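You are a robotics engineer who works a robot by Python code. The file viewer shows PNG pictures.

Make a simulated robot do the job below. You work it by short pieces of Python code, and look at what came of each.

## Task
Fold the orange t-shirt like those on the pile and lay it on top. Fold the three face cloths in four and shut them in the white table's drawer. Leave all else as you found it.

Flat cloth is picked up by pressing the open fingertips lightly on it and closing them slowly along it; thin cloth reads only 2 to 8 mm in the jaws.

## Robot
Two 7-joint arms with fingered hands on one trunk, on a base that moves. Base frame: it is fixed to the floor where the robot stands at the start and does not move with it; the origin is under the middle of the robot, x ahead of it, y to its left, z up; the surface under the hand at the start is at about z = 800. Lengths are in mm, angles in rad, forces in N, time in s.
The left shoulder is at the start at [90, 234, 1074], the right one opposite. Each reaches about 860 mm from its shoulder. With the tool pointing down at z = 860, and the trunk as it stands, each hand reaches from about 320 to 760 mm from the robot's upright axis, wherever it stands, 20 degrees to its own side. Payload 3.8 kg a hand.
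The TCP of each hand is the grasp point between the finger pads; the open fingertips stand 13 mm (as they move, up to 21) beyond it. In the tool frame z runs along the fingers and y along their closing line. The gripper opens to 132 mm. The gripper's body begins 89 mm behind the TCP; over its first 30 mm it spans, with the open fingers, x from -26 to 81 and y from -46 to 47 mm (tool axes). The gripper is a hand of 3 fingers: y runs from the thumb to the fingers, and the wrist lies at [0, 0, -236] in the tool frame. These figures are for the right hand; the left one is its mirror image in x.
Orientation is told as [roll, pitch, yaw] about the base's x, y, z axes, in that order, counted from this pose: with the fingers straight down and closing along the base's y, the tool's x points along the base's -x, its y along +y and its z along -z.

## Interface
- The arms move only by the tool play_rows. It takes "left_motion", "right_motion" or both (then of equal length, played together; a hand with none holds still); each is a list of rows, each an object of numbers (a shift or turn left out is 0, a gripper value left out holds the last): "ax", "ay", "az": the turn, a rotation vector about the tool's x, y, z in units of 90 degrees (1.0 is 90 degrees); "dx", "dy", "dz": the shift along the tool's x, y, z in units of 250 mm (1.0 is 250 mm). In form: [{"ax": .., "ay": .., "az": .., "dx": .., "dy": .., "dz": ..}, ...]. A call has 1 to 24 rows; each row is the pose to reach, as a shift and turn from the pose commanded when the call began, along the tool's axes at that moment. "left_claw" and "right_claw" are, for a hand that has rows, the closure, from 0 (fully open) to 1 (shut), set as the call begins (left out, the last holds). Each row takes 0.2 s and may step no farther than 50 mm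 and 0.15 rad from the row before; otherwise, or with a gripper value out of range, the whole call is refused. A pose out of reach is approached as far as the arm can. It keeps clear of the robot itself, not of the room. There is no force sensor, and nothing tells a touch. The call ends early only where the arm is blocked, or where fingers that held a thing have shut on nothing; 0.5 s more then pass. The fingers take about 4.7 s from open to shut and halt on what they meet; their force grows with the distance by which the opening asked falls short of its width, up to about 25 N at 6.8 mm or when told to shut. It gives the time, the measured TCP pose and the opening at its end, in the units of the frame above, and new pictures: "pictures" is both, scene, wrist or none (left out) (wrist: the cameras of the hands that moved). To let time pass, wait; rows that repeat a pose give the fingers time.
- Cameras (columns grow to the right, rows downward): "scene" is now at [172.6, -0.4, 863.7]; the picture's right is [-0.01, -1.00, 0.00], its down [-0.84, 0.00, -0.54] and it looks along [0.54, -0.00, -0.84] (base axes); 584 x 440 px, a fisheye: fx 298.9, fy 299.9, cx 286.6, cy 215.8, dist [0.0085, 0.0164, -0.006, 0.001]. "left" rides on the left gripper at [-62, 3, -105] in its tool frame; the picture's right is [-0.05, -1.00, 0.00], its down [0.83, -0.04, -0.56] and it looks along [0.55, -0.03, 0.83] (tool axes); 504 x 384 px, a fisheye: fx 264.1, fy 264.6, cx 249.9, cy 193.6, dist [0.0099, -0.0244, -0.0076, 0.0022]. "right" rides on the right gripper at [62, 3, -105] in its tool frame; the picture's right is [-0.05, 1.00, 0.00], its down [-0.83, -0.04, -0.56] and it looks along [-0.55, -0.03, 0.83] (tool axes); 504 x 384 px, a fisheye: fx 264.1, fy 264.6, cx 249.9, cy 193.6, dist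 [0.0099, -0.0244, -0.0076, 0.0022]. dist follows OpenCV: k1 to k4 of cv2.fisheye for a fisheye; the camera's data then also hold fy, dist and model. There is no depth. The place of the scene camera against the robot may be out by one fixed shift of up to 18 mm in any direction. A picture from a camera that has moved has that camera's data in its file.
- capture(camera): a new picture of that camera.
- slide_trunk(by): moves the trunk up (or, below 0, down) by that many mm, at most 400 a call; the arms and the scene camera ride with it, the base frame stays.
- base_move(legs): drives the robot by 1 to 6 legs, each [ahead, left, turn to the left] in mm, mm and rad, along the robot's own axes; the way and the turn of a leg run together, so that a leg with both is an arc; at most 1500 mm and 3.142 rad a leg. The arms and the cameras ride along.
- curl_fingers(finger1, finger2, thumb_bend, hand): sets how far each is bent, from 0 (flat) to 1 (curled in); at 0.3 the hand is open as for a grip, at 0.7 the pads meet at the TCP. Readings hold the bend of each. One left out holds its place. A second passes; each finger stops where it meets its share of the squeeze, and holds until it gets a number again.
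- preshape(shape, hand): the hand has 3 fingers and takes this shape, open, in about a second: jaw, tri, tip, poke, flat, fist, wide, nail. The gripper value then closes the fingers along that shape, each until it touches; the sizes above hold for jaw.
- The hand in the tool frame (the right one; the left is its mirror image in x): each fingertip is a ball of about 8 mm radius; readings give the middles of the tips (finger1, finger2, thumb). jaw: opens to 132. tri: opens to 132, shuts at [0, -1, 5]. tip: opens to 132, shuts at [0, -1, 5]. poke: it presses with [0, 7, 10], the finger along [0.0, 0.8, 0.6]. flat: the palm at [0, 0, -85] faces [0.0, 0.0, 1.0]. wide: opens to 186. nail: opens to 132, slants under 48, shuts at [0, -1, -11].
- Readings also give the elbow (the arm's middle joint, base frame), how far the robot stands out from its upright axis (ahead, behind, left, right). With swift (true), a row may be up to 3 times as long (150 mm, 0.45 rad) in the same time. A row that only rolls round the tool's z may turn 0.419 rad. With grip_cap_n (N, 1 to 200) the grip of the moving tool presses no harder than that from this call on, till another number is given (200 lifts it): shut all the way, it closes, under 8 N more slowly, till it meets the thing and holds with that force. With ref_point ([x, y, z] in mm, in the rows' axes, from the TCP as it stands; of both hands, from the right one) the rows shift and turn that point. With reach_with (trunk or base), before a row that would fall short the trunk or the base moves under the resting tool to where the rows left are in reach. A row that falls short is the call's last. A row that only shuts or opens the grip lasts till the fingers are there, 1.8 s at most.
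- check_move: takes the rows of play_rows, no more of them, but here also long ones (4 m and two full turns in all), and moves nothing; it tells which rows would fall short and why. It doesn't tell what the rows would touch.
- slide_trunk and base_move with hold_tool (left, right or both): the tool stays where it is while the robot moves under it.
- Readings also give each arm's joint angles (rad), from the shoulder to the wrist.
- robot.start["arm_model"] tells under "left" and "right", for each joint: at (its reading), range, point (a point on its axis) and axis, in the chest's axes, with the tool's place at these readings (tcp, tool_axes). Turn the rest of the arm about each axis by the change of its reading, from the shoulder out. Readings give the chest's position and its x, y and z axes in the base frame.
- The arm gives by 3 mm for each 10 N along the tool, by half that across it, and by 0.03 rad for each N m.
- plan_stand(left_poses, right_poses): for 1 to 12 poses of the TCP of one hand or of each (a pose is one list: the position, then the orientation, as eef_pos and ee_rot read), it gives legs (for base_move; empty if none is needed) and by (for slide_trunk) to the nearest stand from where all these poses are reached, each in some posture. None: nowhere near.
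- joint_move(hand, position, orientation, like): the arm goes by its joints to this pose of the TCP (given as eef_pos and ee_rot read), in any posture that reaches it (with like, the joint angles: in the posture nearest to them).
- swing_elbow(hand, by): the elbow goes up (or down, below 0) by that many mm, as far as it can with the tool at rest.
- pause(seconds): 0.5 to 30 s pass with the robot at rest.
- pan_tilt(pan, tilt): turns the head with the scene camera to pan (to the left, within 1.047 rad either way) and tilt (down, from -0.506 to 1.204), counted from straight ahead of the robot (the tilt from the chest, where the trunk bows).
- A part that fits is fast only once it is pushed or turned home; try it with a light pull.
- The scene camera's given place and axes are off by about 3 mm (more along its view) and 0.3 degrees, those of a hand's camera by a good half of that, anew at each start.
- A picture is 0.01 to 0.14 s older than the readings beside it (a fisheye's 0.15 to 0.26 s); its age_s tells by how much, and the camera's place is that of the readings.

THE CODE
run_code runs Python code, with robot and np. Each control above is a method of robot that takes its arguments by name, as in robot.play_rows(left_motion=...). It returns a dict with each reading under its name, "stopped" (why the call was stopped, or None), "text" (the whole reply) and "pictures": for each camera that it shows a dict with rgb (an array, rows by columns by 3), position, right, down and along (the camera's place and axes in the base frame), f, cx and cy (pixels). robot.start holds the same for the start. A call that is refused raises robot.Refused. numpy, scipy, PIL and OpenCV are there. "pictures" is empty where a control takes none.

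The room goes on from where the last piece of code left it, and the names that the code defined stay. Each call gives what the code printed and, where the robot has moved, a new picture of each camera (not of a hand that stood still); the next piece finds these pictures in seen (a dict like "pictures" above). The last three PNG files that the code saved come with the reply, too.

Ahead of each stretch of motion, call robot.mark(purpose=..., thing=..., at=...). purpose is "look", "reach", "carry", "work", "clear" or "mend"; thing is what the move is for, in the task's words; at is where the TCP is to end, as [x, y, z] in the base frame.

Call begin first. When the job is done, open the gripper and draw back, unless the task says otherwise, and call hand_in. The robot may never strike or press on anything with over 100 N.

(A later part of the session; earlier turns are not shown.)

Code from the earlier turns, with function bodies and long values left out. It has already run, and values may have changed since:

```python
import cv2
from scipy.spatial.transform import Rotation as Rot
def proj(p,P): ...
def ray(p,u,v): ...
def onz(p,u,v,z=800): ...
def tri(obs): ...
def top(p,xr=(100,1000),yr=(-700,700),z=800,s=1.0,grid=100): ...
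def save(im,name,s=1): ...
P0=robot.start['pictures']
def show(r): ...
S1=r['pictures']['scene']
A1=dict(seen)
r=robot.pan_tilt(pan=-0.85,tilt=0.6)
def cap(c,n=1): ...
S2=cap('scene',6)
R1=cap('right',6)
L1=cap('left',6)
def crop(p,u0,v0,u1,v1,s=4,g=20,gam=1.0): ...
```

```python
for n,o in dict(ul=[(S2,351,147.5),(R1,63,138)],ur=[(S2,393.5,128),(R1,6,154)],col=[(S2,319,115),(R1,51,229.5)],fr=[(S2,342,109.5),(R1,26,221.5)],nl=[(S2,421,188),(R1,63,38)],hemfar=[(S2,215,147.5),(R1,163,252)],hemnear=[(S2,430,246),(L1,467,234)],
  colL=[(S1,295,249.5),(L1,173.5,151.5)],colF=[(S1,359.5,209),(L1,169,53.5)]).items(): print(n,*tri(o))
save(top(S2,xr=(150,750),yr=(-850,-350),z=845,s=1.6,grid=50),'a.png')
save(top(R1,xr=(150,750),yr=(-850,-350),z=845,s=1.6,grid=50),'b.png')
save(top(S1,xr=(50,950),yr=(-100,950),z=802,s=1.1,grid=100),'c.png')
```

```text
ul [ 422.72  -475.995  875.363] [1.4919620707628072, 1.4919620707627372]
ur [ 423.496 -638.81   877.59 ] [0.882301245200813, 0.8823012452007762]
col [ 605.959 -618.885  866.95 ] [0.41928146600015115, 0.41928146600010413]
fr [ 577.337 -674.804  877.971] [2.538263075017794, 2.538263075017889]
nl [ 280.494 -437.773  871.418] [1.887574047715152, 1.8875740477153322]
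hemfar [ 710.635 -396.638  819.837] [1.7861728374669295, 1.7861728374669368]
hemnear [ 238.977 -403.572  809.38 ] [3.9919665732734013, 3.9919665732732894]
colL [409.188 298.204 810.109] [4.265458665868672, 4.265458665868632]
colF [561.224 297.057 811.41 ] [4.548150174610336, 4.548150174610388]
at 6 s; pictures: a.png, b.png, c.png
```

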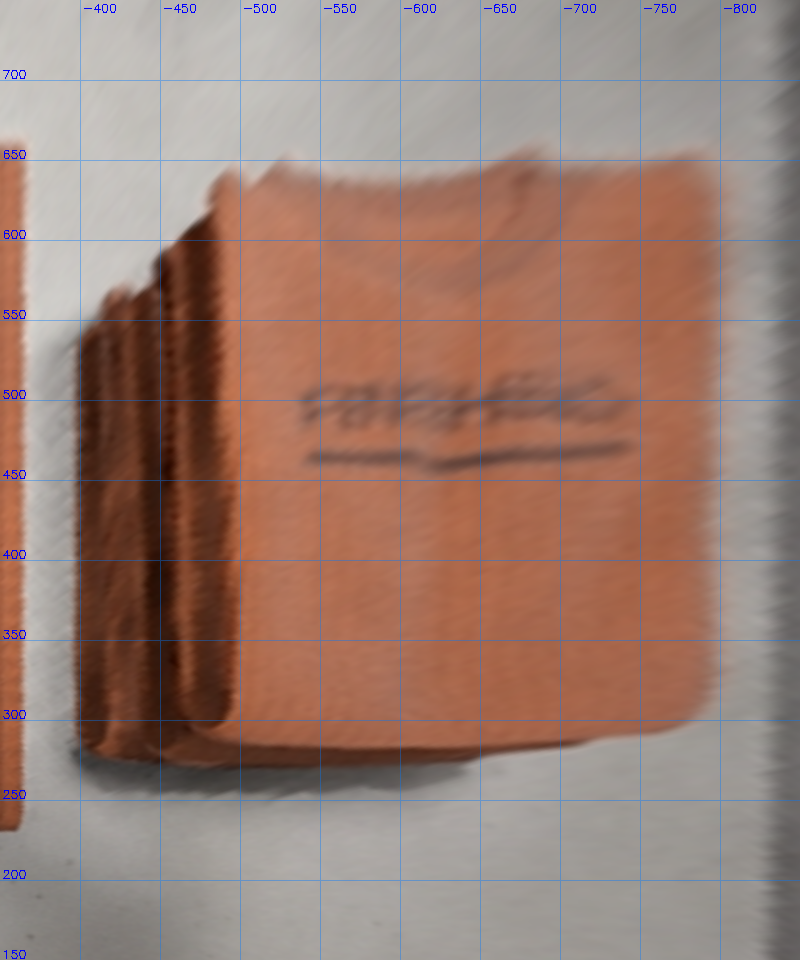

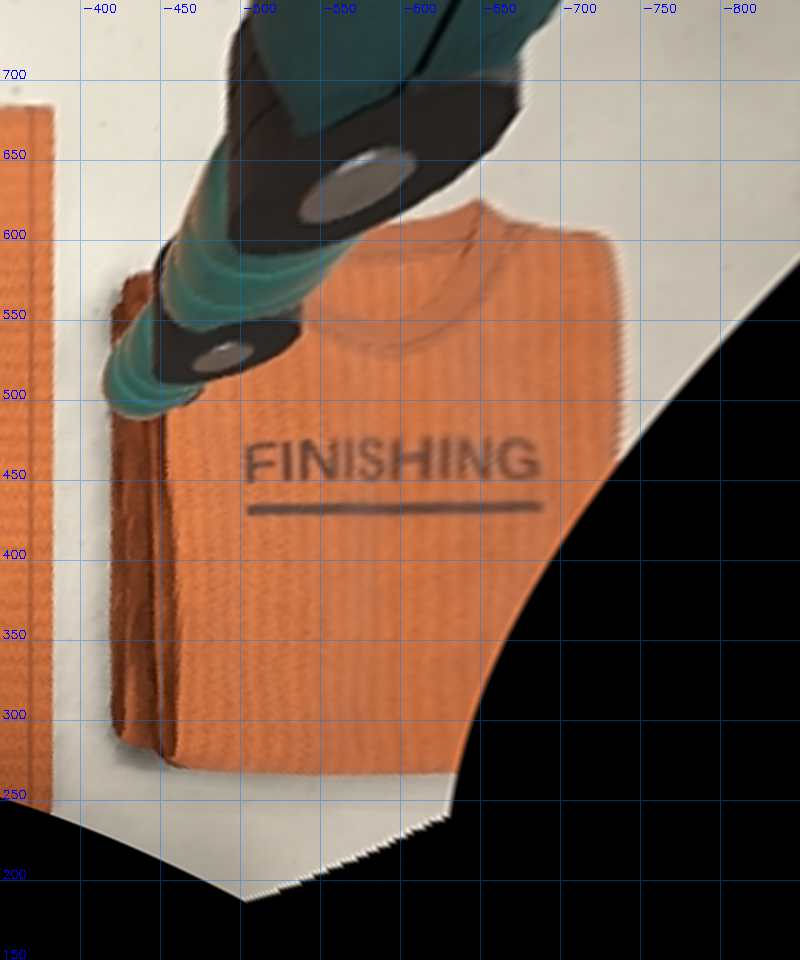

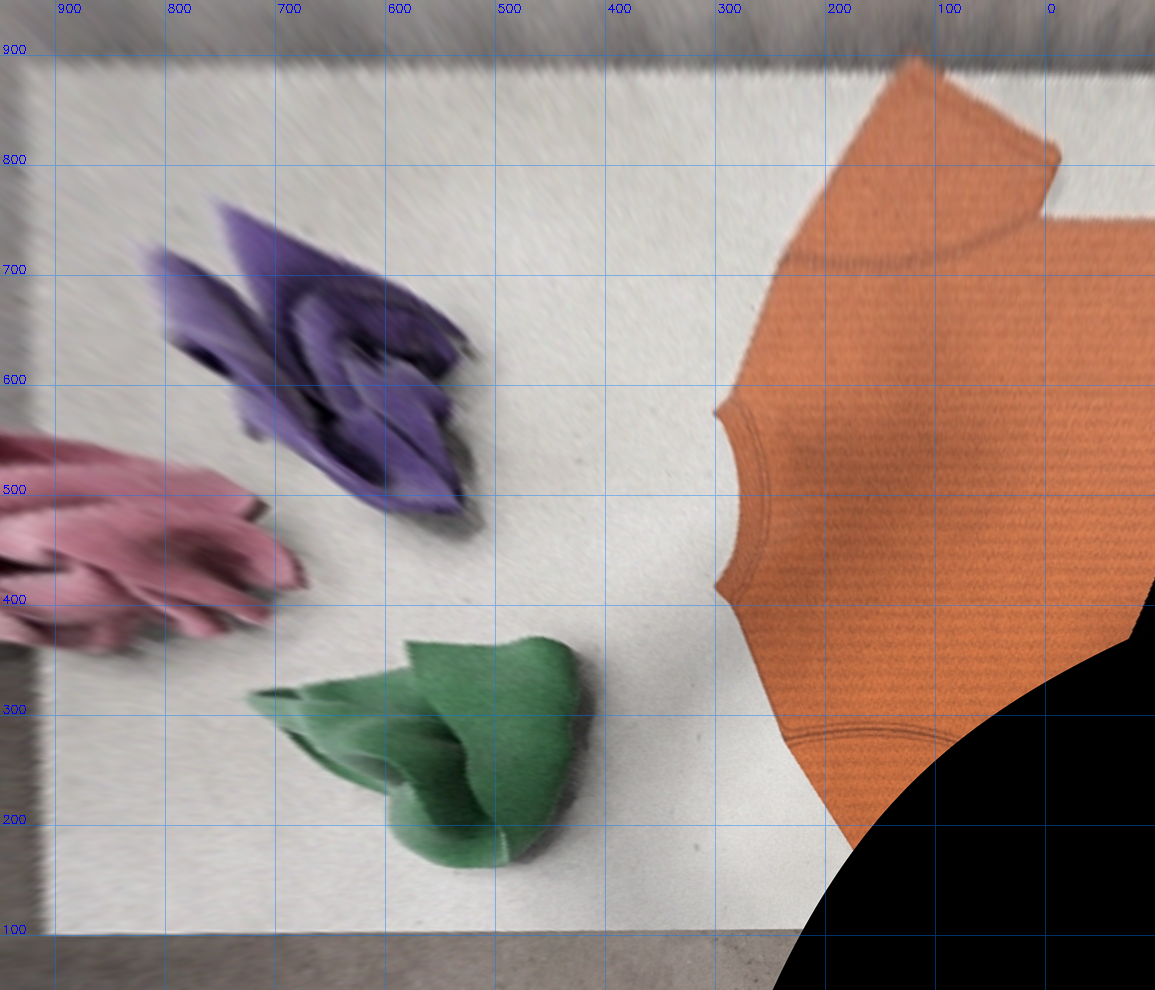

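```python
from scipy.optimize import least_squares
L0=P0['left'];R0=P0['right'];S0=P0['scene']
def sub(p,u,v,w=3):
    im=p['rgb'].astype('f4'); g=(im[...,2]*1.0).astype('f4')
    c=cv2.cornerSubPix(g,np.array([[[u,v]]],'f4'),(w,w),(-1,-1),(3,40,0.001))[0,0]
    return c if np.hypot(c[0]-u,c[1]-v)<2 else np.array([u,v])
obs=dict(cn=[(L0,152,188),(L1,173.5,151.5),(S1,295,249.5),(R1,493,109)],
cf=[(L0,137.5,61),(L1,169,53.5),(S1,359.5,209),(R1,477,175)],
an=[(L0,341,282),(L1,326,237.5),(S0,272,134)],
sn=[(L0,343,297),(L1,330,253),(S0,366,292)],
sf=[(R0,359,303),(R1,345,259),(S1,543,227),(S2,40,208)],
af=[(R1,356,244),(S1,535,233.5),(S2,35,222.5)],
hf=[(R0,151,296),(R1,163,252),(S2,215,147.5)],
hn=[(L1,467,234),(L0,490,262),(S2,430,246)])
obs={k:[(p,*sub(p,u,v)) for p,u,v in o] for k,o in obs.items()}
def issc(p): return p['f']>290
def res(x):
    out=[]
    for i,(k,o) in enumerate(obs.items()):
        X=np.array([x[4+2*i],x[5+2*i],x[3]])
        for p,u,v in o:
            uv,_=proj(p,X-(x[:3] if issc(p) else 0)); w=0.3 if p is S0 else 1
            out+=list(w*(uv-[u,v]))
    return np.array(out)
x0=[0,0,0,803]+sum([list(onz(*o[0])[:2]) for o in obs.values()],[])
f=least_squares(res,x0,loss='soft_l1'); print(f.x[:4]); print(dict(zip(obs,f.x[4:].reshape(-1,2).round()))); print(f.fun.round(1))
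def Rm(rpy): return Rot.from_euler('xyz',rpy).as_matrix()@np.diag([-1,1,-1.])
for h,S,pos,rot,tips in [('L',S1,[520.0,186.2,1076.1],[0.005,0.002,0.007],[[-12.0,73.8,4.8],[11.6,74.1,5.1],[-0.3,-74.8,4.4]]),('R',S2,[390.6,-201.5,1079.2],[0.009,-0.006,-0.004],[[11.9,74.5,5.5],[-11.9,73.1,4.7],[0.2,-75,3.6]])]:
    T=np.array(pos)+np.array(tips)@Rm(rot).T
    print(h,proj(S,T)[0],proj(S,T-f.x[:3])[0])
save(crop(S1,360,0,550,80,6),'a.png'); save(crop(S2,80,0,300,50,6),'b.png')
```

```text
[ -7.363   8.61   -6.568 800.341]
{'cn': array([405., 306.]), 'cf': array([560., 307.]), 'an': array([229.,  12.]), 'sn': array([183.,  -8.]), 'sf': array([789.,  -4.]), 'af': array([736.,  14.]), 'hf': array([ 733., -408.]), 'hn': array([ 234., -406.])}
[-0.4 -0.3  0.3 -0.1 -0.2  0.  -1.2 -0.6 -0.4  0.1  0.1 -0.5  0.3  0.  -0.3 -3.8  0.1  0.3  0.9  0.4 -0.4 -0.2 -0.  -0.3  0.7 -0.3 -0.2  0.2  0.2
 -0.6  0.3  1.  -0.4  0.   1.1 -0.   0.1  0.   0.6  0.3 -0.8 -0.2  0.5 -0.  -0.   0.8  1.5  0.8  0.6  0.2 -3.8  1.7 -0.4 -0.8]
L [[386.325  43.103]
 [376.884  41.686]
 [508.085  62.397]] [[395.497  39.047]
 [386.593  37.323]
 [517.596  58.572]]
R [[111.226  16.808]
 [104.755  20.497]
 [277.087  10.305]] [[120.323   6.917]
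 [113.15   11.293]
 [278.215   4.605]]
at 6 s; pictures: a.png, b.png
```

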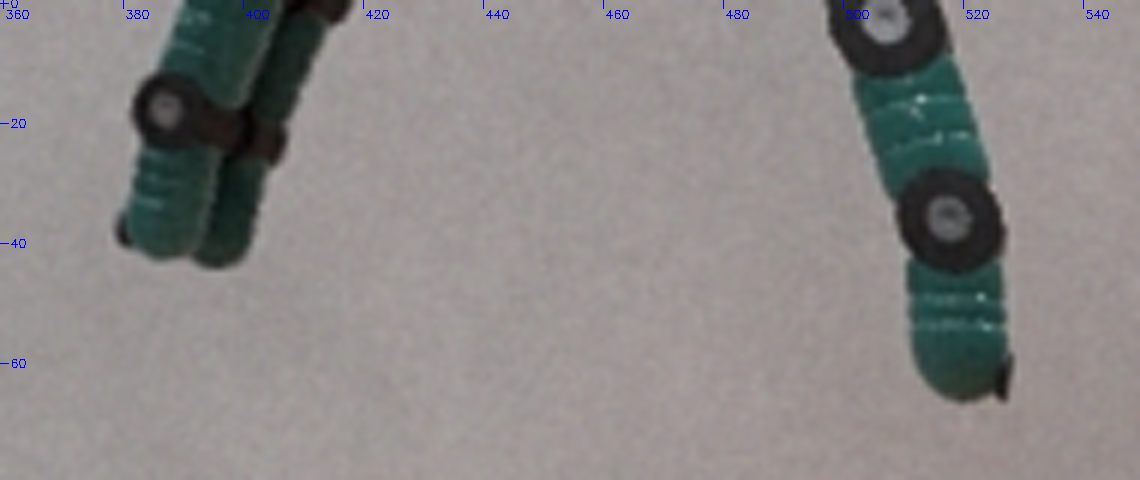

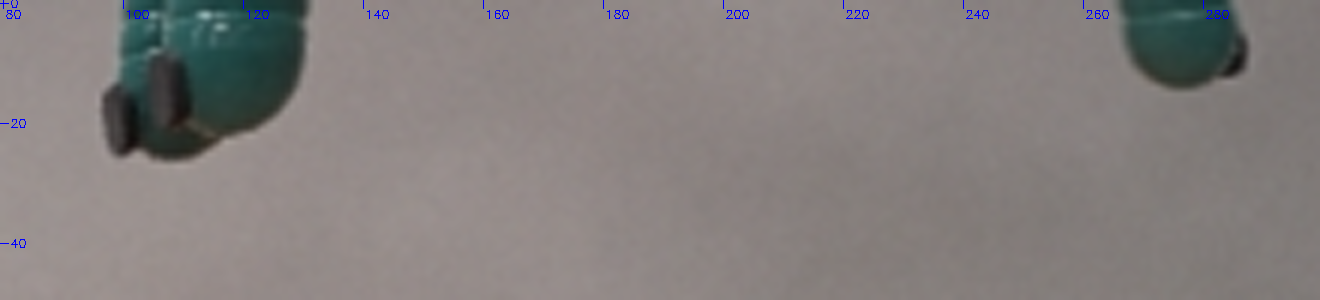

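```python
SH=np.array([-7.4,8.6,-6.6]); HEAD=0.0
def fix(p):
    if issc(p) and not p.get('fixed'):
        p=dict(p); p['position']=p['position']+Rot.from_euler('z',HEAD).apply(SH); p['fixed']=True
    return p
S0,S1,S2=fix(S0),fix(S1),fix(S2)
for n,o in dict(ul=[(S2,351,147.5),(R1,63,138)],ur=[(S2,393.5,128),(R1,6,154)],col=[(S2,319,115),(R1,51,229.5)],fr=[(S2,342,109.5),(R1,26,221.5)],nl=[(S2,421,188),(R1,63,38)]).items(): print(n,*tri(o))
print('table',onz(S1,39,190,798),onz(S1,265,119,798),onz(S2,321,100,798),onz(S2,534,167,798))
print('walls',onz(S1,100,141,0),onz(S1,121,157,0),onz(S1,2,180,0),onz(S2,494,366,0),onz(S2,560,402,0))
save(np.hstack([top(S2,xr=(200,700),yr=(-780,-380),z=860,s=1.8,grid=50),top(R1,xr=(200,700),yr=(-780,-380),z=860,s=1.8,grid=50)]),'a.png')
AM=robot.start['arm_model']
def fk(h,q):
    m=AM[h]; R=np.eye(3); t=np.zeros(3); pts=[];axs=[]
    for i in range(7):
        a=np.array(m['axis'][i]); a=a/np.linalg.norm(a); p=np.array(m['point'][i])
        pts.append(R@p+t); axs.append(R@a)
        Ri=Rot.from_rotvec(a*(q[i]-m['at'][i])).as_matrix()
        t=R@(p-Ri@p)+t; R=R@Ri
    return R@np.array(m['tcp'])+t, R@np.array(m['tool_axes']).T, np.array(pts),np.array(axs)
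def ik(h,p,R,chest,q0,it=150):
    cp,CA=chest; pc=CA@(np.array(p)-cp); Rc=CA@R; q=np.array(q0,float); lo,hi=np.array(AM[h]['range']).T
    for _ in range(it):
        P,Q,pts,axs=fk(h,q); e=np.r_[pc-P,300*Rot.from_matrix(Rc@Q.T).as_rotvec()]
        if np.linalg.norm(e)<0.3: break
        J=np.vstack([np.cross(axs,P-pts).T,300*axs.T])
        for k in range(3):
            dq=J.T@np.linalg.solve(J@J.T+400*np.eye(6),e)
            bad=((q<=lo+0.021)&(dq<0))|((q>=hi-0.021)&(dq>0))
            if not bad.any(): break
            J[:,bad]=0
        dq*=min(1,0.3/np.abs(dq).max()); q=np.clip(q+dq,lo+0.02,hi-0.02)
    return q,np.linalg.norm(e),cp+CA.T@pts[3]
CH0=(np.array(robot.start['chest position']),np.array(robot.start['chest axes']))
CH1=(np.array([-17.6,0,1183.1]),np.array([[0.9922,0,-0.1247],[0,1,0],[0.1247,0,0.9922]]))
for h,y in (('left',185),('left',120),('right',-392),('right',-300)):
    for ch,nm in ((CH0,'low'),(CH1,'high')):
        out=[]
        for tilt in (0,10,20,30,40):
            best=None
            for x in range(560,900,10):
                q,e,el=ik(h,[x,y,815],Rm([0,-np.radians(tilt),0]),ch,AM[h]['at'],60)
                if e<2: best=x
                else: break
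            out.append(best)
        print(h,y,nm,out)
print(Rm([0,-0.3,0])[:,2])
```

```text
ul [ 427.994 -489.686  859.415] [2.262282560347609, 2.2622825603476526]
ur [ 428.633 -660.579  861.984] [1.4761897565644746, 1.4761897565644984]
col [ 620.438 -639.513  850.812] [1.2053855078659377, 1.2053855078656879]
fr [ 590.154 -697.99   862.554] [3.359230578772999, 3.3592305787730186]
nl [ 278.352 -449.935  854.921] [2.5057492442846168, 2.5057492442847566]
table [ 95.626 905.461 798.   ] [872.921 915.246 798.   ] [ 879.72  -977.941  798.   ] [ 101.687 -974.034  798.   ]
walls [ 848.227 4795.259    0.   ] [ 885.986 3617.007    0.   ] [-727.052 4615.808    0.   ] [-144.242 -973.016    0.   ] [-514.474 -976.442    0.   ]
left 185 low [710, 750, 790, 820, 860]
left 185 high [630, 670, 700, 740, 760]
left 120 low [700, 740, 780, 820, 850]
left 120 high [620, 660, 690, 730, 750]
right -392 low [690, 730, 770, 810, 840]
right -392 high [610, 650, 690, 720, 740]
right -300 low [710, 750, 790, 820, 850]
right -300 high [620, 660, 700, 730, 760]
[ 0.296  0.    -0.955]
at 6 s; pictures: a.png
```

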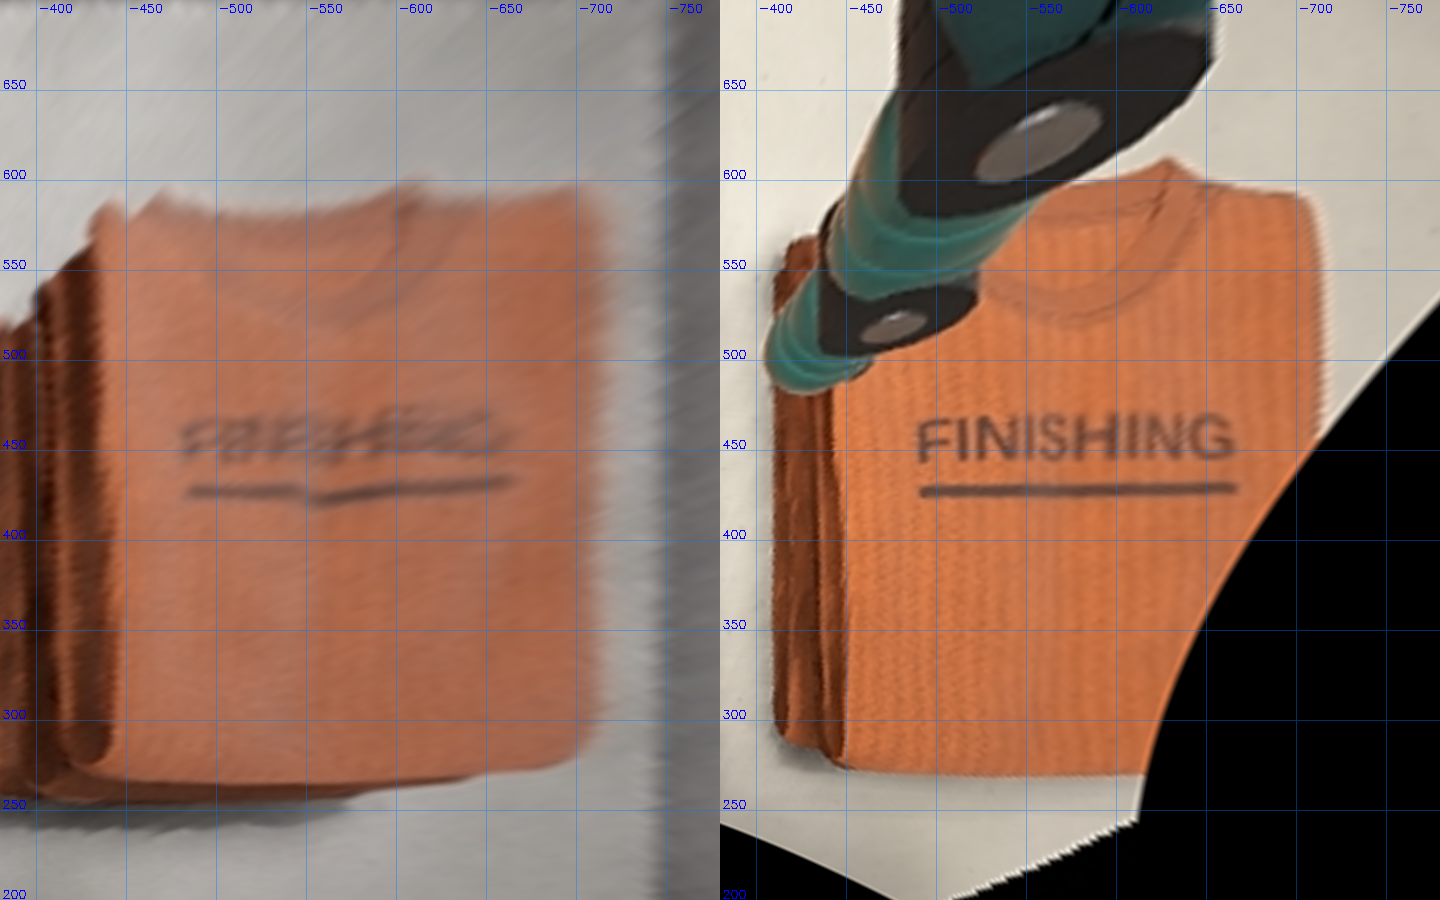

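```python
from scipy.spatial.transform import Slerp, RotationSpline
from scipy.interpolate import PchipInterpolator, CubicSpline
cmd={}; last={}
def meas(h,r=None):
    r=r or last; return np.array(r[h+'_eef_pos']),Rm(r[h+'_ee_rot'])
def upd(r,sync=()):
    global HEAD
    last.clear(); last.update(r); HEAD=r['robot x, y, heading'][2]
    for h in sync: cmd[h]=meas(h)
    return r
def chest(): return np.array(last['chest position']),np.array(last['chest axes'])
def RPY(R): return Rot.from_matrix(R@np.diag([-1,1,-1.])).as_euler('xyz')
def Ro(yaw=0,tilt=0,tdir=0):
    "yaw in degrees; then the fingers lean by tilt degrees toward the compass direction tdir (0: +x, 90: +y)"
    a=np.radians(tdir); ax=np.array([np.sin(a),-np.cos(a),0])
    return Rot.from_rotvec(ax*np.radians(tilt)).as_matrix()@Rm([0,0,np.radians(yaw)])
def rows_of(h,tr):
    p0,R0=cmd[h]; out=[]
    for p,R in tr:
        d=R0.T@(np.array(p)-p0)/250; a=Rot.from_matrix(R0.T@R).as_rotvec()/(np.pi/2)
        out.append(dict(dx=float(d[0]),dy=float(d[1]),dz=float(d[2]),ax=float(a[0]),ay=float(a[1]),az=float(a[2])))
    return out
def dense(h,wps,start=None):
    w=[start or cmd[h]]+[(np.array(p,float),R) for p,R in wps]
    P=np.array([p for p,_ in w]); Rs=Rot.from_matrix([R for _,R in w])
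    return P,Rs
def plan(L=None,R=None,v=40,w=0.12,n=None,start=None):
    "smooth rows through the waypoints; both hands need the same number of waypoints"
    D={h:dense(h,x,(start or {}).get(h)) for h,x in (('left',L),('right',R)) if x}
    seg=np.max([np.maximum(np.linalg.norm(np.diff(P,axis=0),axis=1)/v,(Rs[:-1].inv()*Rs[1:]).magnitude()/w) for P,Rs in D.values()],0)+1e-3
    t=np.r_[0,np.cumsum(seg)]; N=n or max(2,int(np.ceil(t[-1]*1.15))+1)
    while True:
        k=min(3,N//2); sp=np.ones(N)
        for i in range(k): sp[i]=sp[-1-i]=(i+1)/(k+1)
        s=np.cumsum(sp)/sp.sum()*t[-1]; s[-1]=t[-1]; out={}; ok=True
        for h,(P,Rs) in D.items():
            p=PchipInterpolator(t,P)(s); rr=Slerp(t,Rs)(s)
            allr=Rot.concatenate([Rs[0],rr])
            if np.linalg.norm(np.diff(np.vstack([P[:1],p]),axis=0),axis=1).max()>48 or (allr[:-1].inv()*allr[1:]).magnitude().max()>0.145: ok=False
            out[h]=list(zip(p,rr.as_matrix()))
        if ok: return out
        N+=1
def rep(r,hs=('left','right')):
    s=f"t={r['time']} stopped={r['stopped']}"
    for h in hs:
        p,R=meas(h,r); s+=f"\n {h}: {p} err {p-cmd[h][0]} roterr {np.degrees(Rot.from_matrix(R@cmd[h][1].T).as_rotvec()).round(1)} open {r[h+'_opening']} q {np.round(r[h+'_joint angles'],2)} elbow {r[h+'_elbow']}"
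    print(s)
def play(T,lc=None,rc=None,quiet=False,**kw):
    N=len(next(iter(T.values()))); nch=int(np.ceil(N/24)); sz=int(np.ceil(N/nch))
    for i in range(0,N,sz):
        a=dict(kw)
        for h,tr in T.items(): a[h+'_motion']=rows_of(h,tr[i:i+sz])
        if i==0:
            if lc is not None: a['left_claw']=float(lc)
            if rc is not None: a['right_claw']=float(rc)
        r=upd(robot.play_rows(**a))
        for h,tr in T.items(): cmd[h]=tr[i:i+sz][-1]
        bad=r['stopped'] or any(np.linalg.norm(meas(h)[0]-cmd[h][0])>15 for h in T)
        if bad:
            rep(r,T.keys()); print(r['text'][:600])
            for h in T: cmd[h]=meas(h)
            raise RuntimeError('stopped')
    if not quiet: rep(r,T.keys())
    return r
def chk(T):
    a={}
    for h,tr in T.items():
        idx=np.unique(np.linspace(0,len(tr)-1,min(24,len(tr))).round().astype(int)); a[h+'_motion']=rows_of(h,[tr[i] for i in idx])
    r=robot.check_move(**a); print(r['text'][:900]); return r
def claw(o): return float(np.clip(1-o/132,0,1))
def base(legs,**kw):
    r=upd(robot.base_move(legs=legs,**kw),('left','right')); show(r); return r
def trunk(by,**kw):
    r=upd(robot.slide_trunk(by=by,**kw),('left','right')); show(r); return r
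def head(pan,tilt):
    r=upd(robot.pan_tilt(pan=pan,tilt=tilt)); return fix(r['pictures']['scene'])
_cap=cap
def cap(c,n=3): return fix(_cap(c,n))
robot.mark(purpose='reach',thing='orange t-shirt, far sleeve and far hem corner',at=[825,100,870])
S=head(0,0.3)
base([[0,-115,0]])
r=trunk(-115); print(r['text'])
```

```text
stopped:None | time:8.7 | left_eef_pos:[520.1, 66.7, 1077.2] | left_ee_rot:[0.007, 0.0, 0.005] | left_opening:131.9 | right_eef_pos:[390.4, -321.2, 1079.2] | right_ee_rot:[0.013, -0.005, -0.005] | right_opening:131.9 | robot x, y, heading:[2.1, -117.7, -0.005] | chest position:[-17.8, -119.0, 1183.2] | trunk travel left (down, up):[-481.0, 0.0]
stopped:None | time:10.7 | left_eef_pos:[519.8, 68.1, 964.0] | left_ee_rot:[0.005, -0.002, 0.007] | left_opening:131.9 | right_eef_pos:[389.8, -319.6, 965.9] | right_ee_rot:[0.013, -0.005, -0.005] | right_opening:131.9 | robot x, y, heading:[2.1, -118.1, -0.005] | chest position:[43.3, -117.2, 1064.6] | trunk travel left (down, up):[-366.0, 115.0]
time: 10.7
left_eef_pos: [519.8, 68.1, 964.0]
left_ee_rot: [0.005, -0.002, 0.007]
left_opening: 131.9
left_shape: jaw
left_bend: [0.3, 0.3, 0.3]
left_fingertips: [[-12.0, 73.8, 4.8], [11.6, 74.1, 5.1], [-0.3, -74.8, 4.4]]
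left_joint angles: [1.848, 1.082, -0.841, 1.707, -1.487, 1.95, -0.499]
left_elbow: [361.3, 294.0, 1089.0]
right_eef_pos: [389.8, -319.6, 965.9]
right_ee_rot: [0.013, -0.005, -0.005]
right_opening: 131.9
right_shape: jaw
right_bend: [0.3, 0.3, 0.3]
right_fingertips: [[11.9, 74.5, 5.5], [-11.9, 73.1, 4.7], [0.2, -75.0, 3.6]]
right_joint angles: [1.639, 1.227, -0.539, 2.21, 1.873, -1.997, -0.152]
right_elbow: [320.1, -579.8, 1068.1]
trunk travel left (down, up): [-366.0, 115.0]
robot x, y, heading: [2.1, -118.1, -0.005]
stands out: [600.0, 280.0, 490.0, 540.0]
chest position: [43.3, -117.2, 1064.6]
chest axes: [[0.8852, -0.0013, -0.4652], [0.0014, 1.0, 0.0], [0.4652, -0.0007, 0.8852]]
head pan, tilt: [0.002, 0.3]
at 11 s; pictures: scene, right, left
```

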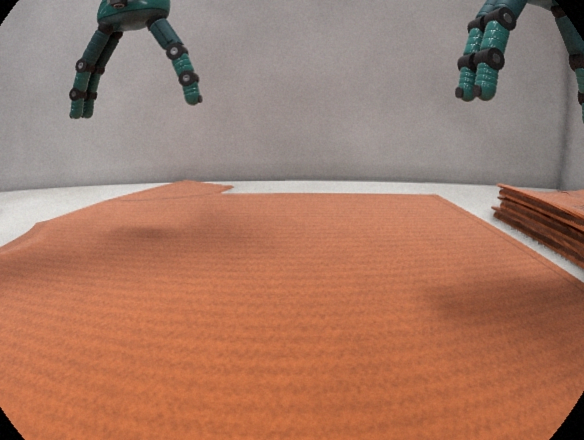

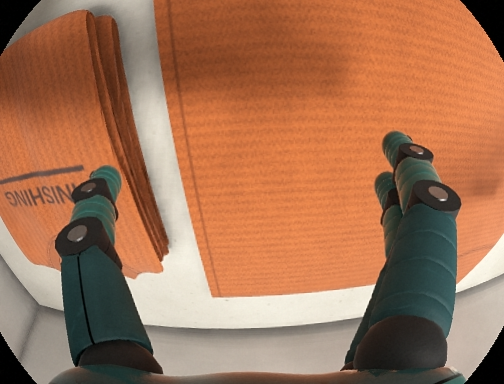

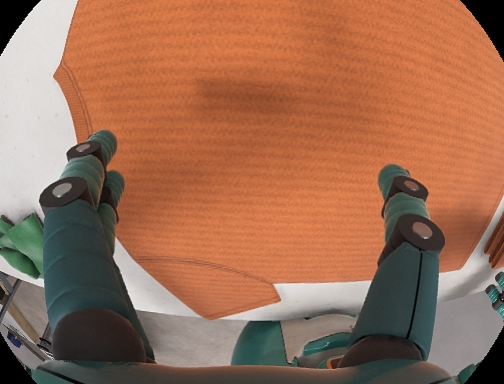

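```python
RL=Ro(0,35,0); RR=Ro(-90,0)
T=plan(L=[([800,108,865],RL),([830,108,818],RL)],R=[([695,-390,865],RR),([703,-390,815],RR)])
chk(T)
for h,p,R in (('left',[830,108,818],RL),('right',[703,-390,815],RR)):
    print(ik(h,p,R,chest(),last[h+'_joint angles']))
```

```text
every row is in reach
left fingertips at the last pose, as now bent (base frame): [[843.0, 182.0, 818.0], [823.0, 182.0, 804.0], [832.0, 33.0, 812.0]]
right fingertips at the last pose, as now bent (base frame): [[778.0, -378.0, 809.0], [778.0, -402.0, 809.0], [629.0, -390.0, 810.0]]
(array([ 1.773,  0.654, -0.95 ,  0.645, -2.113,  1.01 , -1.17 ]), np.float64(0.18845864921763703), array([ 403.9  ,  179.682, 1017.092]))
(array([ 1.828,  0.678, -0.846,  0.516,  1.174, -1.649,  0.186]), np.float64(0.22166399408692433), array([ 405.246, -418.249, 1039.501]))
at 11 s; pictures: scene
```

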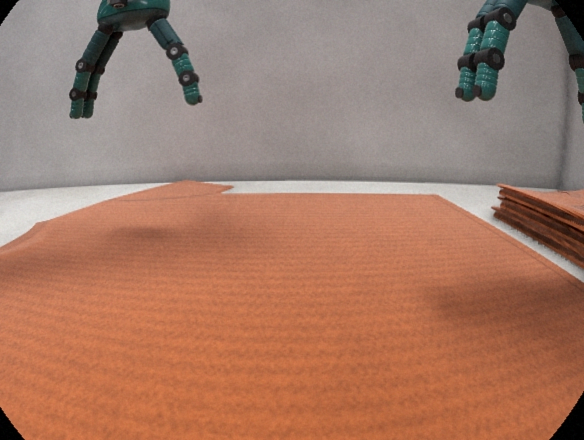

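```python
R2=cap('right',4); L2=cap('left',4); S3=cap('scene',4)
RL=Rot.from_euler('x',7,degrees=True).as_matrix()@Ro(0,35,0)
T=plan(L=[([720,100,920],Ro(0,25,0)),([812,108,850],RL)],R=[([610,-375,920],Ro(-70,0)),([698,-390,848],RR)],n=17)
r=play(T,lc=claw(42),rc=claw(42))
print(r['left_fingertips'],r['right_fingertips'],r['left_bend'],r['right_bend'])
def tips(h,r=None):
    r=r or last; p,R=meas(h,r); return p+np.array(r[h+'_fingertips'])@R.T
print(tips('left'),tips('right'))
L3=cap('left',4); R3=cap('right',4)
save(top(L3,xr=(650,900),yr=(-50,280),z=801,s=3,grid=50),'a.png')
save(top(R3,xr=(600,850),yr=(-550,-250),z=801,s=3,grid=50),'b.png')
```

```text
t=14.6 stopped=None
 left: [812.1 107.6 847.3] err [ 0.1 -0.4 -2.7] roterr [ 0.1 -0.  -0.1] open 40.6 q [ 1.83  0.75 -1.14  0.86 -2.11  1.1  -1.01] elbow [402.0, 202.0, 1042.2]
 right: [ 698.  -390.7  846.8] err [ 0.  -0.7 -1.2] roterr [-0.3 -0.1 -0. ] open 41.4 q [ 1.91  0.76 -1.1   0.6   1.42 -1.64  0.25] elbow [402.8, -434.0, 1067.1]
[[-12.8, 27.4, 5.6], [12.0, 27.9, 4.9], [-0.1, -30.0, 3.6]] [[12.2, 29.6, 5.0], [-11.8, 29.5, 4.7], [-0.6, -29.5, 3.5]] [0.58, 0.58, 0.58] [0.58, 0.58, 0.57]
[[825.826 134.438 853.405]
 [805.118 136.635 839.91 ]
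 [814.215  78.18  840.746]] [[ 727.612 -378.531  841.798]
 [ 727.507 -402.529  842.218]
 [ 668.507 -391.312  843.244]]
at 15 s; pictures: scene, right, left, a.png, b.png
```

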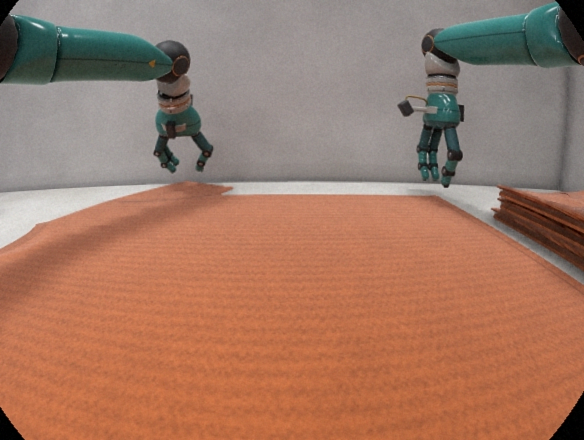

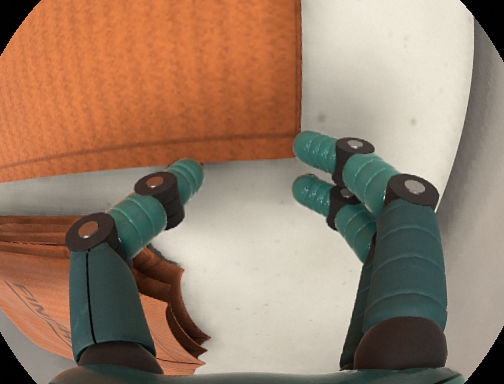

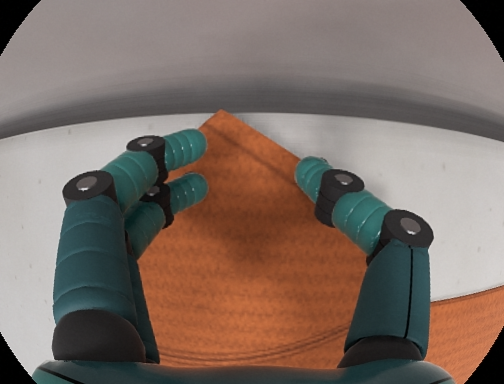

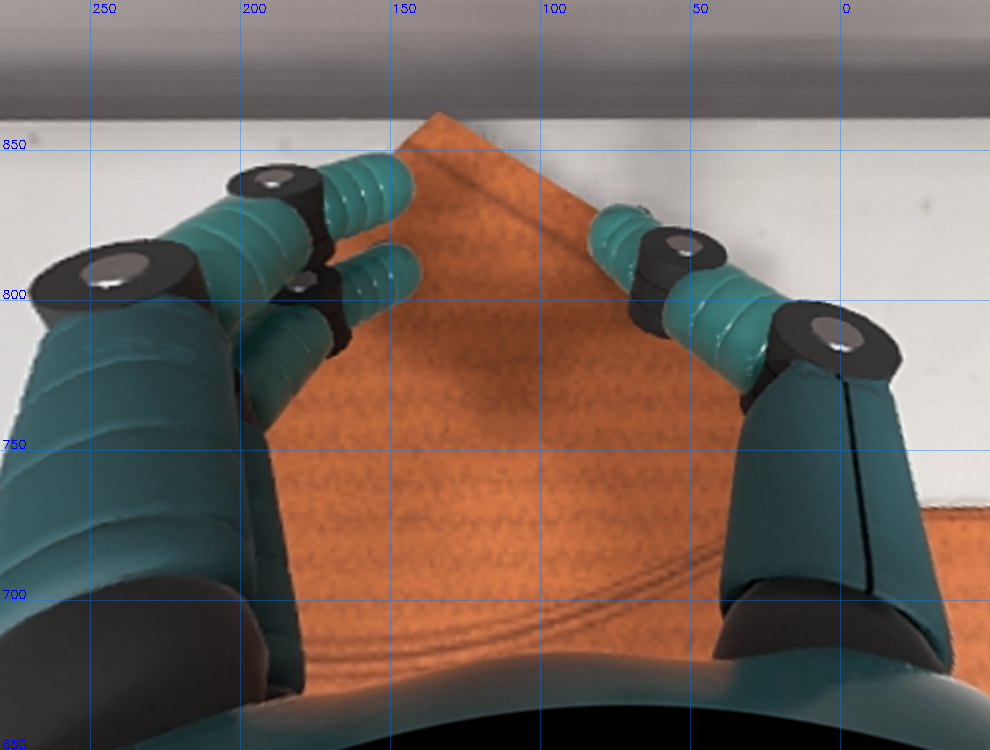

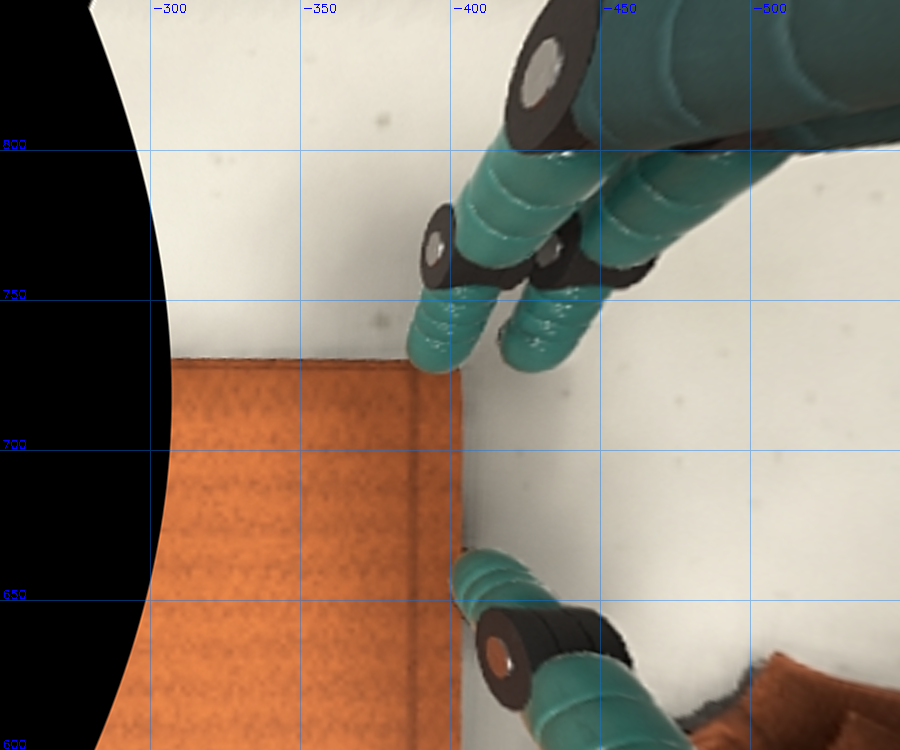

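```python
sp=[]
for p in (R0,R1,R2,R3):
    print(proj(p,[[743,-377,799],[810,-378,799],[731,-405,801]])[0].round(1).tolist())
save(np.hstack([top(R2,xr=(680,880),yr=(-480,-280),z=799,s=3,grid=50),top(R3,xr=(680,880),yr=(-480,-280),z=799,s=3,grid=50)]),'a.png')
print(tri([(R2,*sub(R2,212.5,297)),(R3,301,158),(R0,*sub(R0,151,296)),(R1,*sub(R1,163,252))]))
save(crop(R3,0,180,260,384,4,gam=0.7),'b.png')
```

```text
[[167.6, 299.1], [176.2, 316.4], [152.1, 295.7]]
[[178.1, 255.6], [184.5, 274.7], [164.6, 252.6]]
[[228.9, 299.4], [232.3, 316.9], [212.7, 296.9]]
[[320.3, 116.5], [411.6, 121.1], [300.3, 159.2]]
(array([ 730.93 , -406.153,  800.893]), [0.4741535646417863, 1.8666788098872666, 1.777338861927882, 1.0577317987068948])
at 15 s; pictures: a.png, b.png
```

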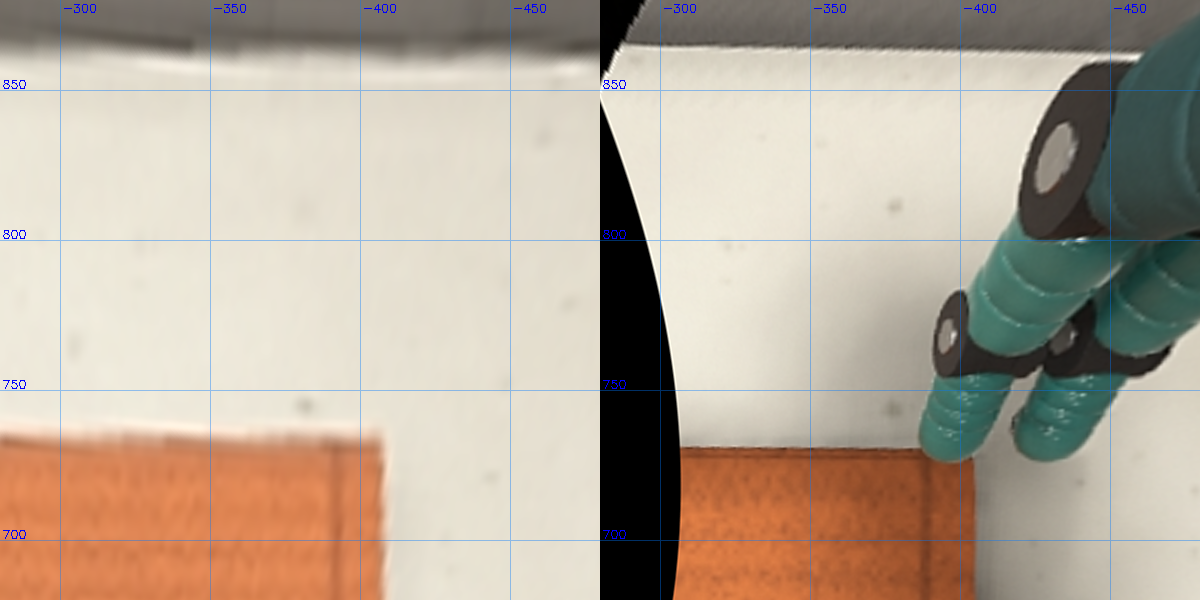

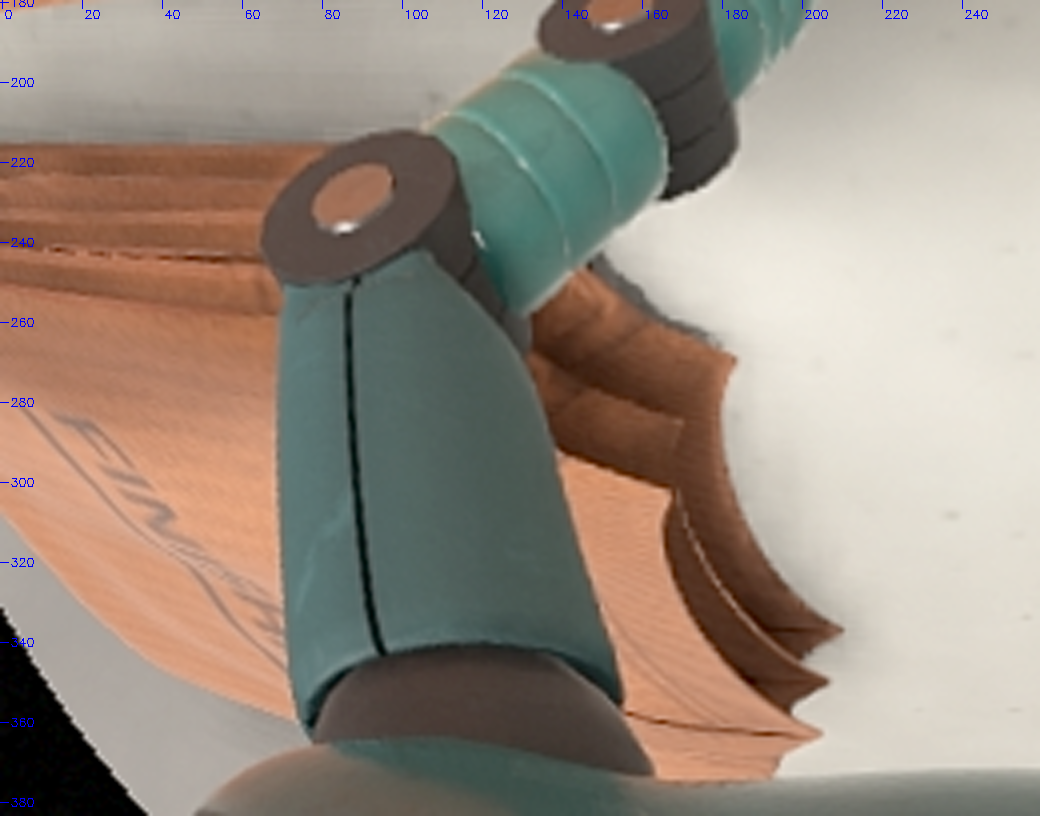

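```python
RL=Rot.from_euler('x',6.3,degrees=True).as_matrix()@Ro(0,35,0); RR=Ro(-90,1,0)
T=plan(L=[([826,120,830],RL),([828,121,817],RL)],R=[([696,-386,826],RR),([696,-386,812.5],RR)],v=12)
r=play(T); print(tips('left'),tips('right'),r['left_fingertips'],r['right_fingertips'])
```

```text
t=16.0 stopped=None
 left: [827.6 120.7 816.3] err [-0.4 -0.3 -0.7] roterr [ 0.1 -0.  -0.1] open 40.6 q [ 1.81  0.67 -1.13  0.66 -2.08  1.   -1.12] elbow [404.9, 178.8, 1027.9]
 right: [ 695.6 -386.5  815.9] err [-0.4 -0.5  3.4] roterr [-0.3  0.1  0.1] open 42.0 q [ 1.84  0.77 -1.09  0.67  1.4  -1.58  0.29] elbow [400.1, -442.9, 1047.7]
[[841.352 147.593 822.095]
 [820.647 149.655 808.575]
 [829.686  91.204 810.087]] [[ 725.254 -374.269  811.313]
 [ 725.193 -398.268  811.732]
 [ 667.068 -386.574  811.443]] [[-12.8, 27.4, 5.6], [12.0, 27.9, 4.9], [-0.1, -30.0, 3.6]] [[12.2, 29.6, 5.0], [-11.8, 29.5, 4.7], [0.0, -28.6, 4.0]]
at 16 s; pictures: scene, right, left
```

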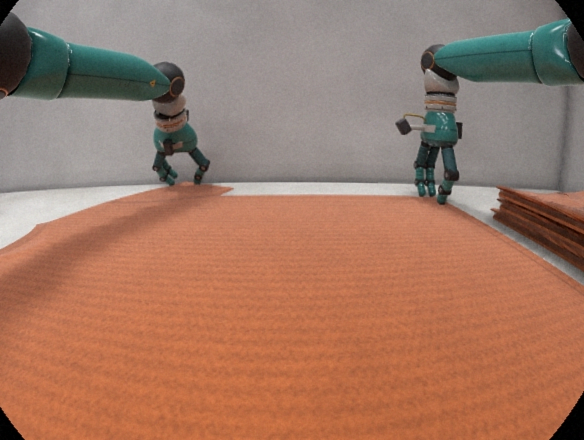

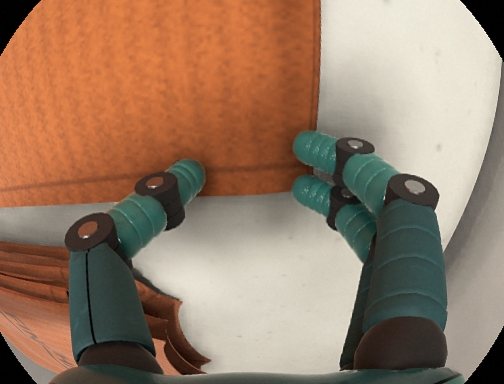

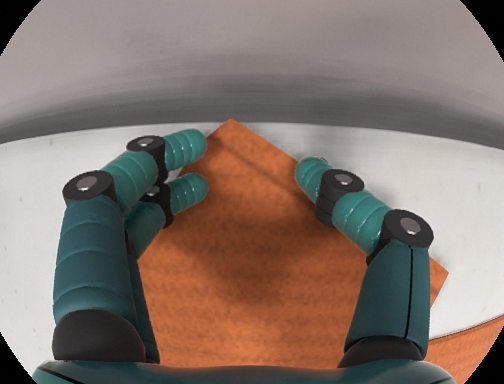

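```python
robot.mark(purpose='work',thing='orange t-shirt: pinch and fold the far side over',at=[410,121,830])
TL=[];TR=[]
for i in range(1,10):
    o=max(4,41-5.6*i); roll=np.degrees(np.arctan(6.4/(17+o)))
    TL.append((np.array([828,121,816.5]),Rot.from_euler('x',roll,degrees=True).as_matrix()@Ro(0,35,0)))
    TR.append((np.array([696-(41-o)/2,-386,814.0]),RR))
r=play(dict(left=TL,right=TR),lc=1,rc=1); print(r['left_fingertips'],r['right_fingertips'],r['left_bend'],r['right_bend'])
```

```text
t=18.3 stopped=None
 left: [827.7 121.3 817.2] err [-0.3  0.3  0.7] roterr [ 0.  -0.3 -0.2] open 0.0 q [ 1.85  0.61 -1.23  0.63 -2.2   1.04 -1.08] elbow [408.9, 158.1, 1030.0]
 right: [ 678.8 -385.8  817.5] err [1.3 0.2 3.5] roterr [-0.2 -0.3  0.1] open 0.0 q [ 1.79  0.86 -1.07  0.88  1.41 -1.6   0.4 ] elbow [389.0, -474.2, 1044.2]
[[-12.3, -1.1, 3.9], [11.5, 8.9, 6.5], [-0.4, -3.1, 4.2]] [[11.8, 4.9, 7.5], [-12.0, 5.1, 5.9], [0.7, -11.8, 5.2]] [0.74, 0.69, 0.7] [0.71, 0.7, 0.69]
at 18 s; pictures: scene, right, left
```

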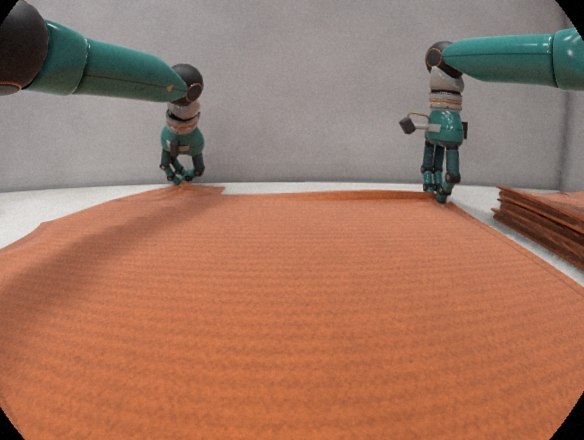

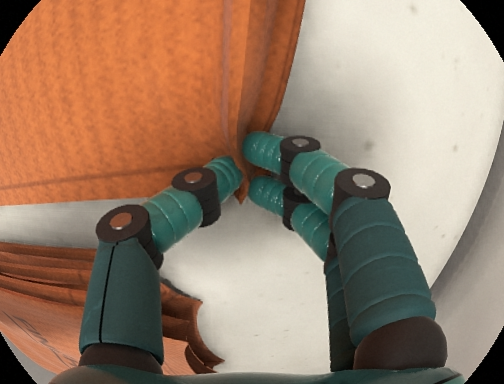

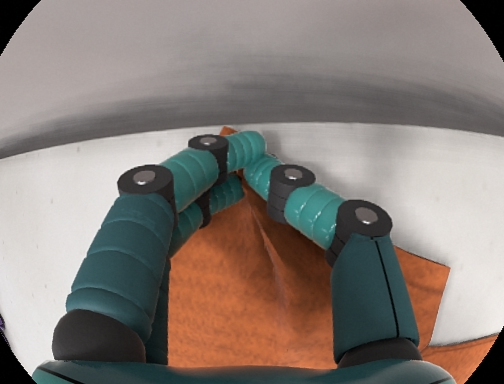

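```python
XM=620.5
def arc(x0,xm,z0,phi,k=0.85,r=None):
    r0=x0-xm; c,s=np.cos(np.radians(phi)),np.sin(np.radians(phi))
    sh=1-0.08*abs(np.sin(2*np.radians(phi)))
    return xm+r0*c*sh, z0+abs(r0 if r is None else r)*k*s*sh
L=[];R=[]
for phi in (20,45,70,90):
    x,z=arc(828,XM,817,phi,0.82); L.append(([x,121,z],Rot.from_euler('x',17*(1-phi/90),degrees=True).as_matrix()@Ro(0,35,0)))
    x,z=arc(678,XM,816,phi,0.9); R.append(([x,-386,z],Ro(-90,1+phi/90*22,0)))
T=plan(L,R,v=25); print(len(T['left']))
r=play(T,pictures='none')
```

```text
15
t=21.7 stopped=None
 left: [620.7 121.2 985. ] err [ 0.2   0.2  -2.15] roterr [-0.1  0.1 -0.1] open 0.0 q [ 1.83  1.34 -0.96  1.89 -1.89  1.45 -0.58] elbow [309.0, 353.0, 1110.8]
 right: [ 620.5 -386.3  866.7] err [ 0.   -0.3  -1.05] roterr [-0.1 -0.  -0.2] open 0.0 q [ 1.63  1.29 -1.    1.76  1.27 -1.38  0.87] elbow [310.1, -588.8, 1064.1]
at 22 s; pictures: scene, right, left
```

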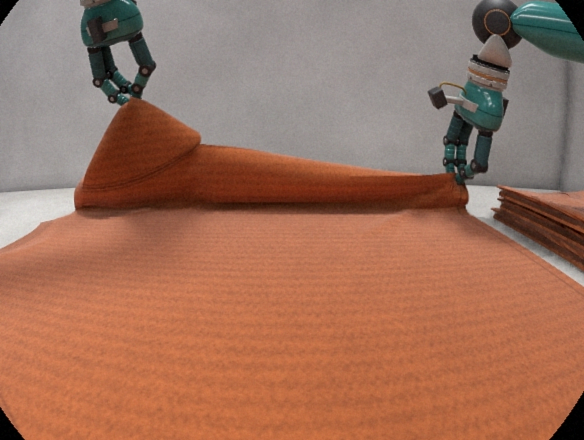

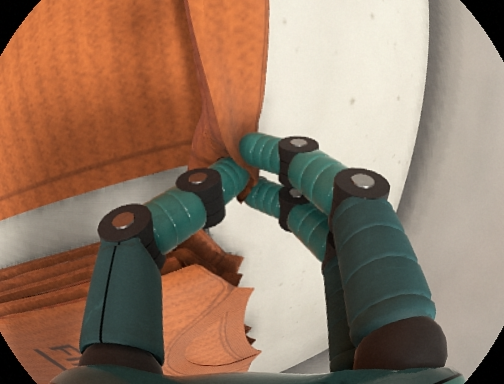

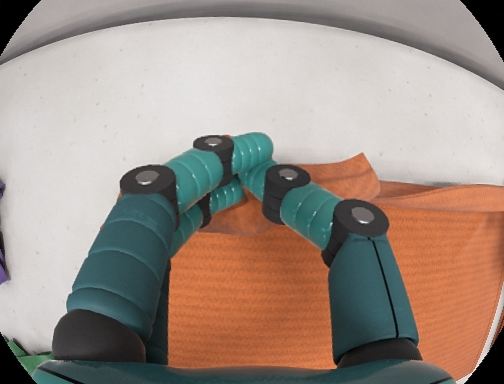

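```python
def views(xr,yr,z=802,s=1.3,cams=('left','right','scene'),grid=50,n=3):
    V={c:cap(c,n) for c in cams}
    for c,nm in zip(cams,'abc'): save(top(V[c],xr=xr,yr=yr,z=z,s=s,grid=grid),nm+'.png')
    return V
V=views((100,800),(-550,400))
```

```text
at 22 s; pictures: a.png, b.png, c.png
```

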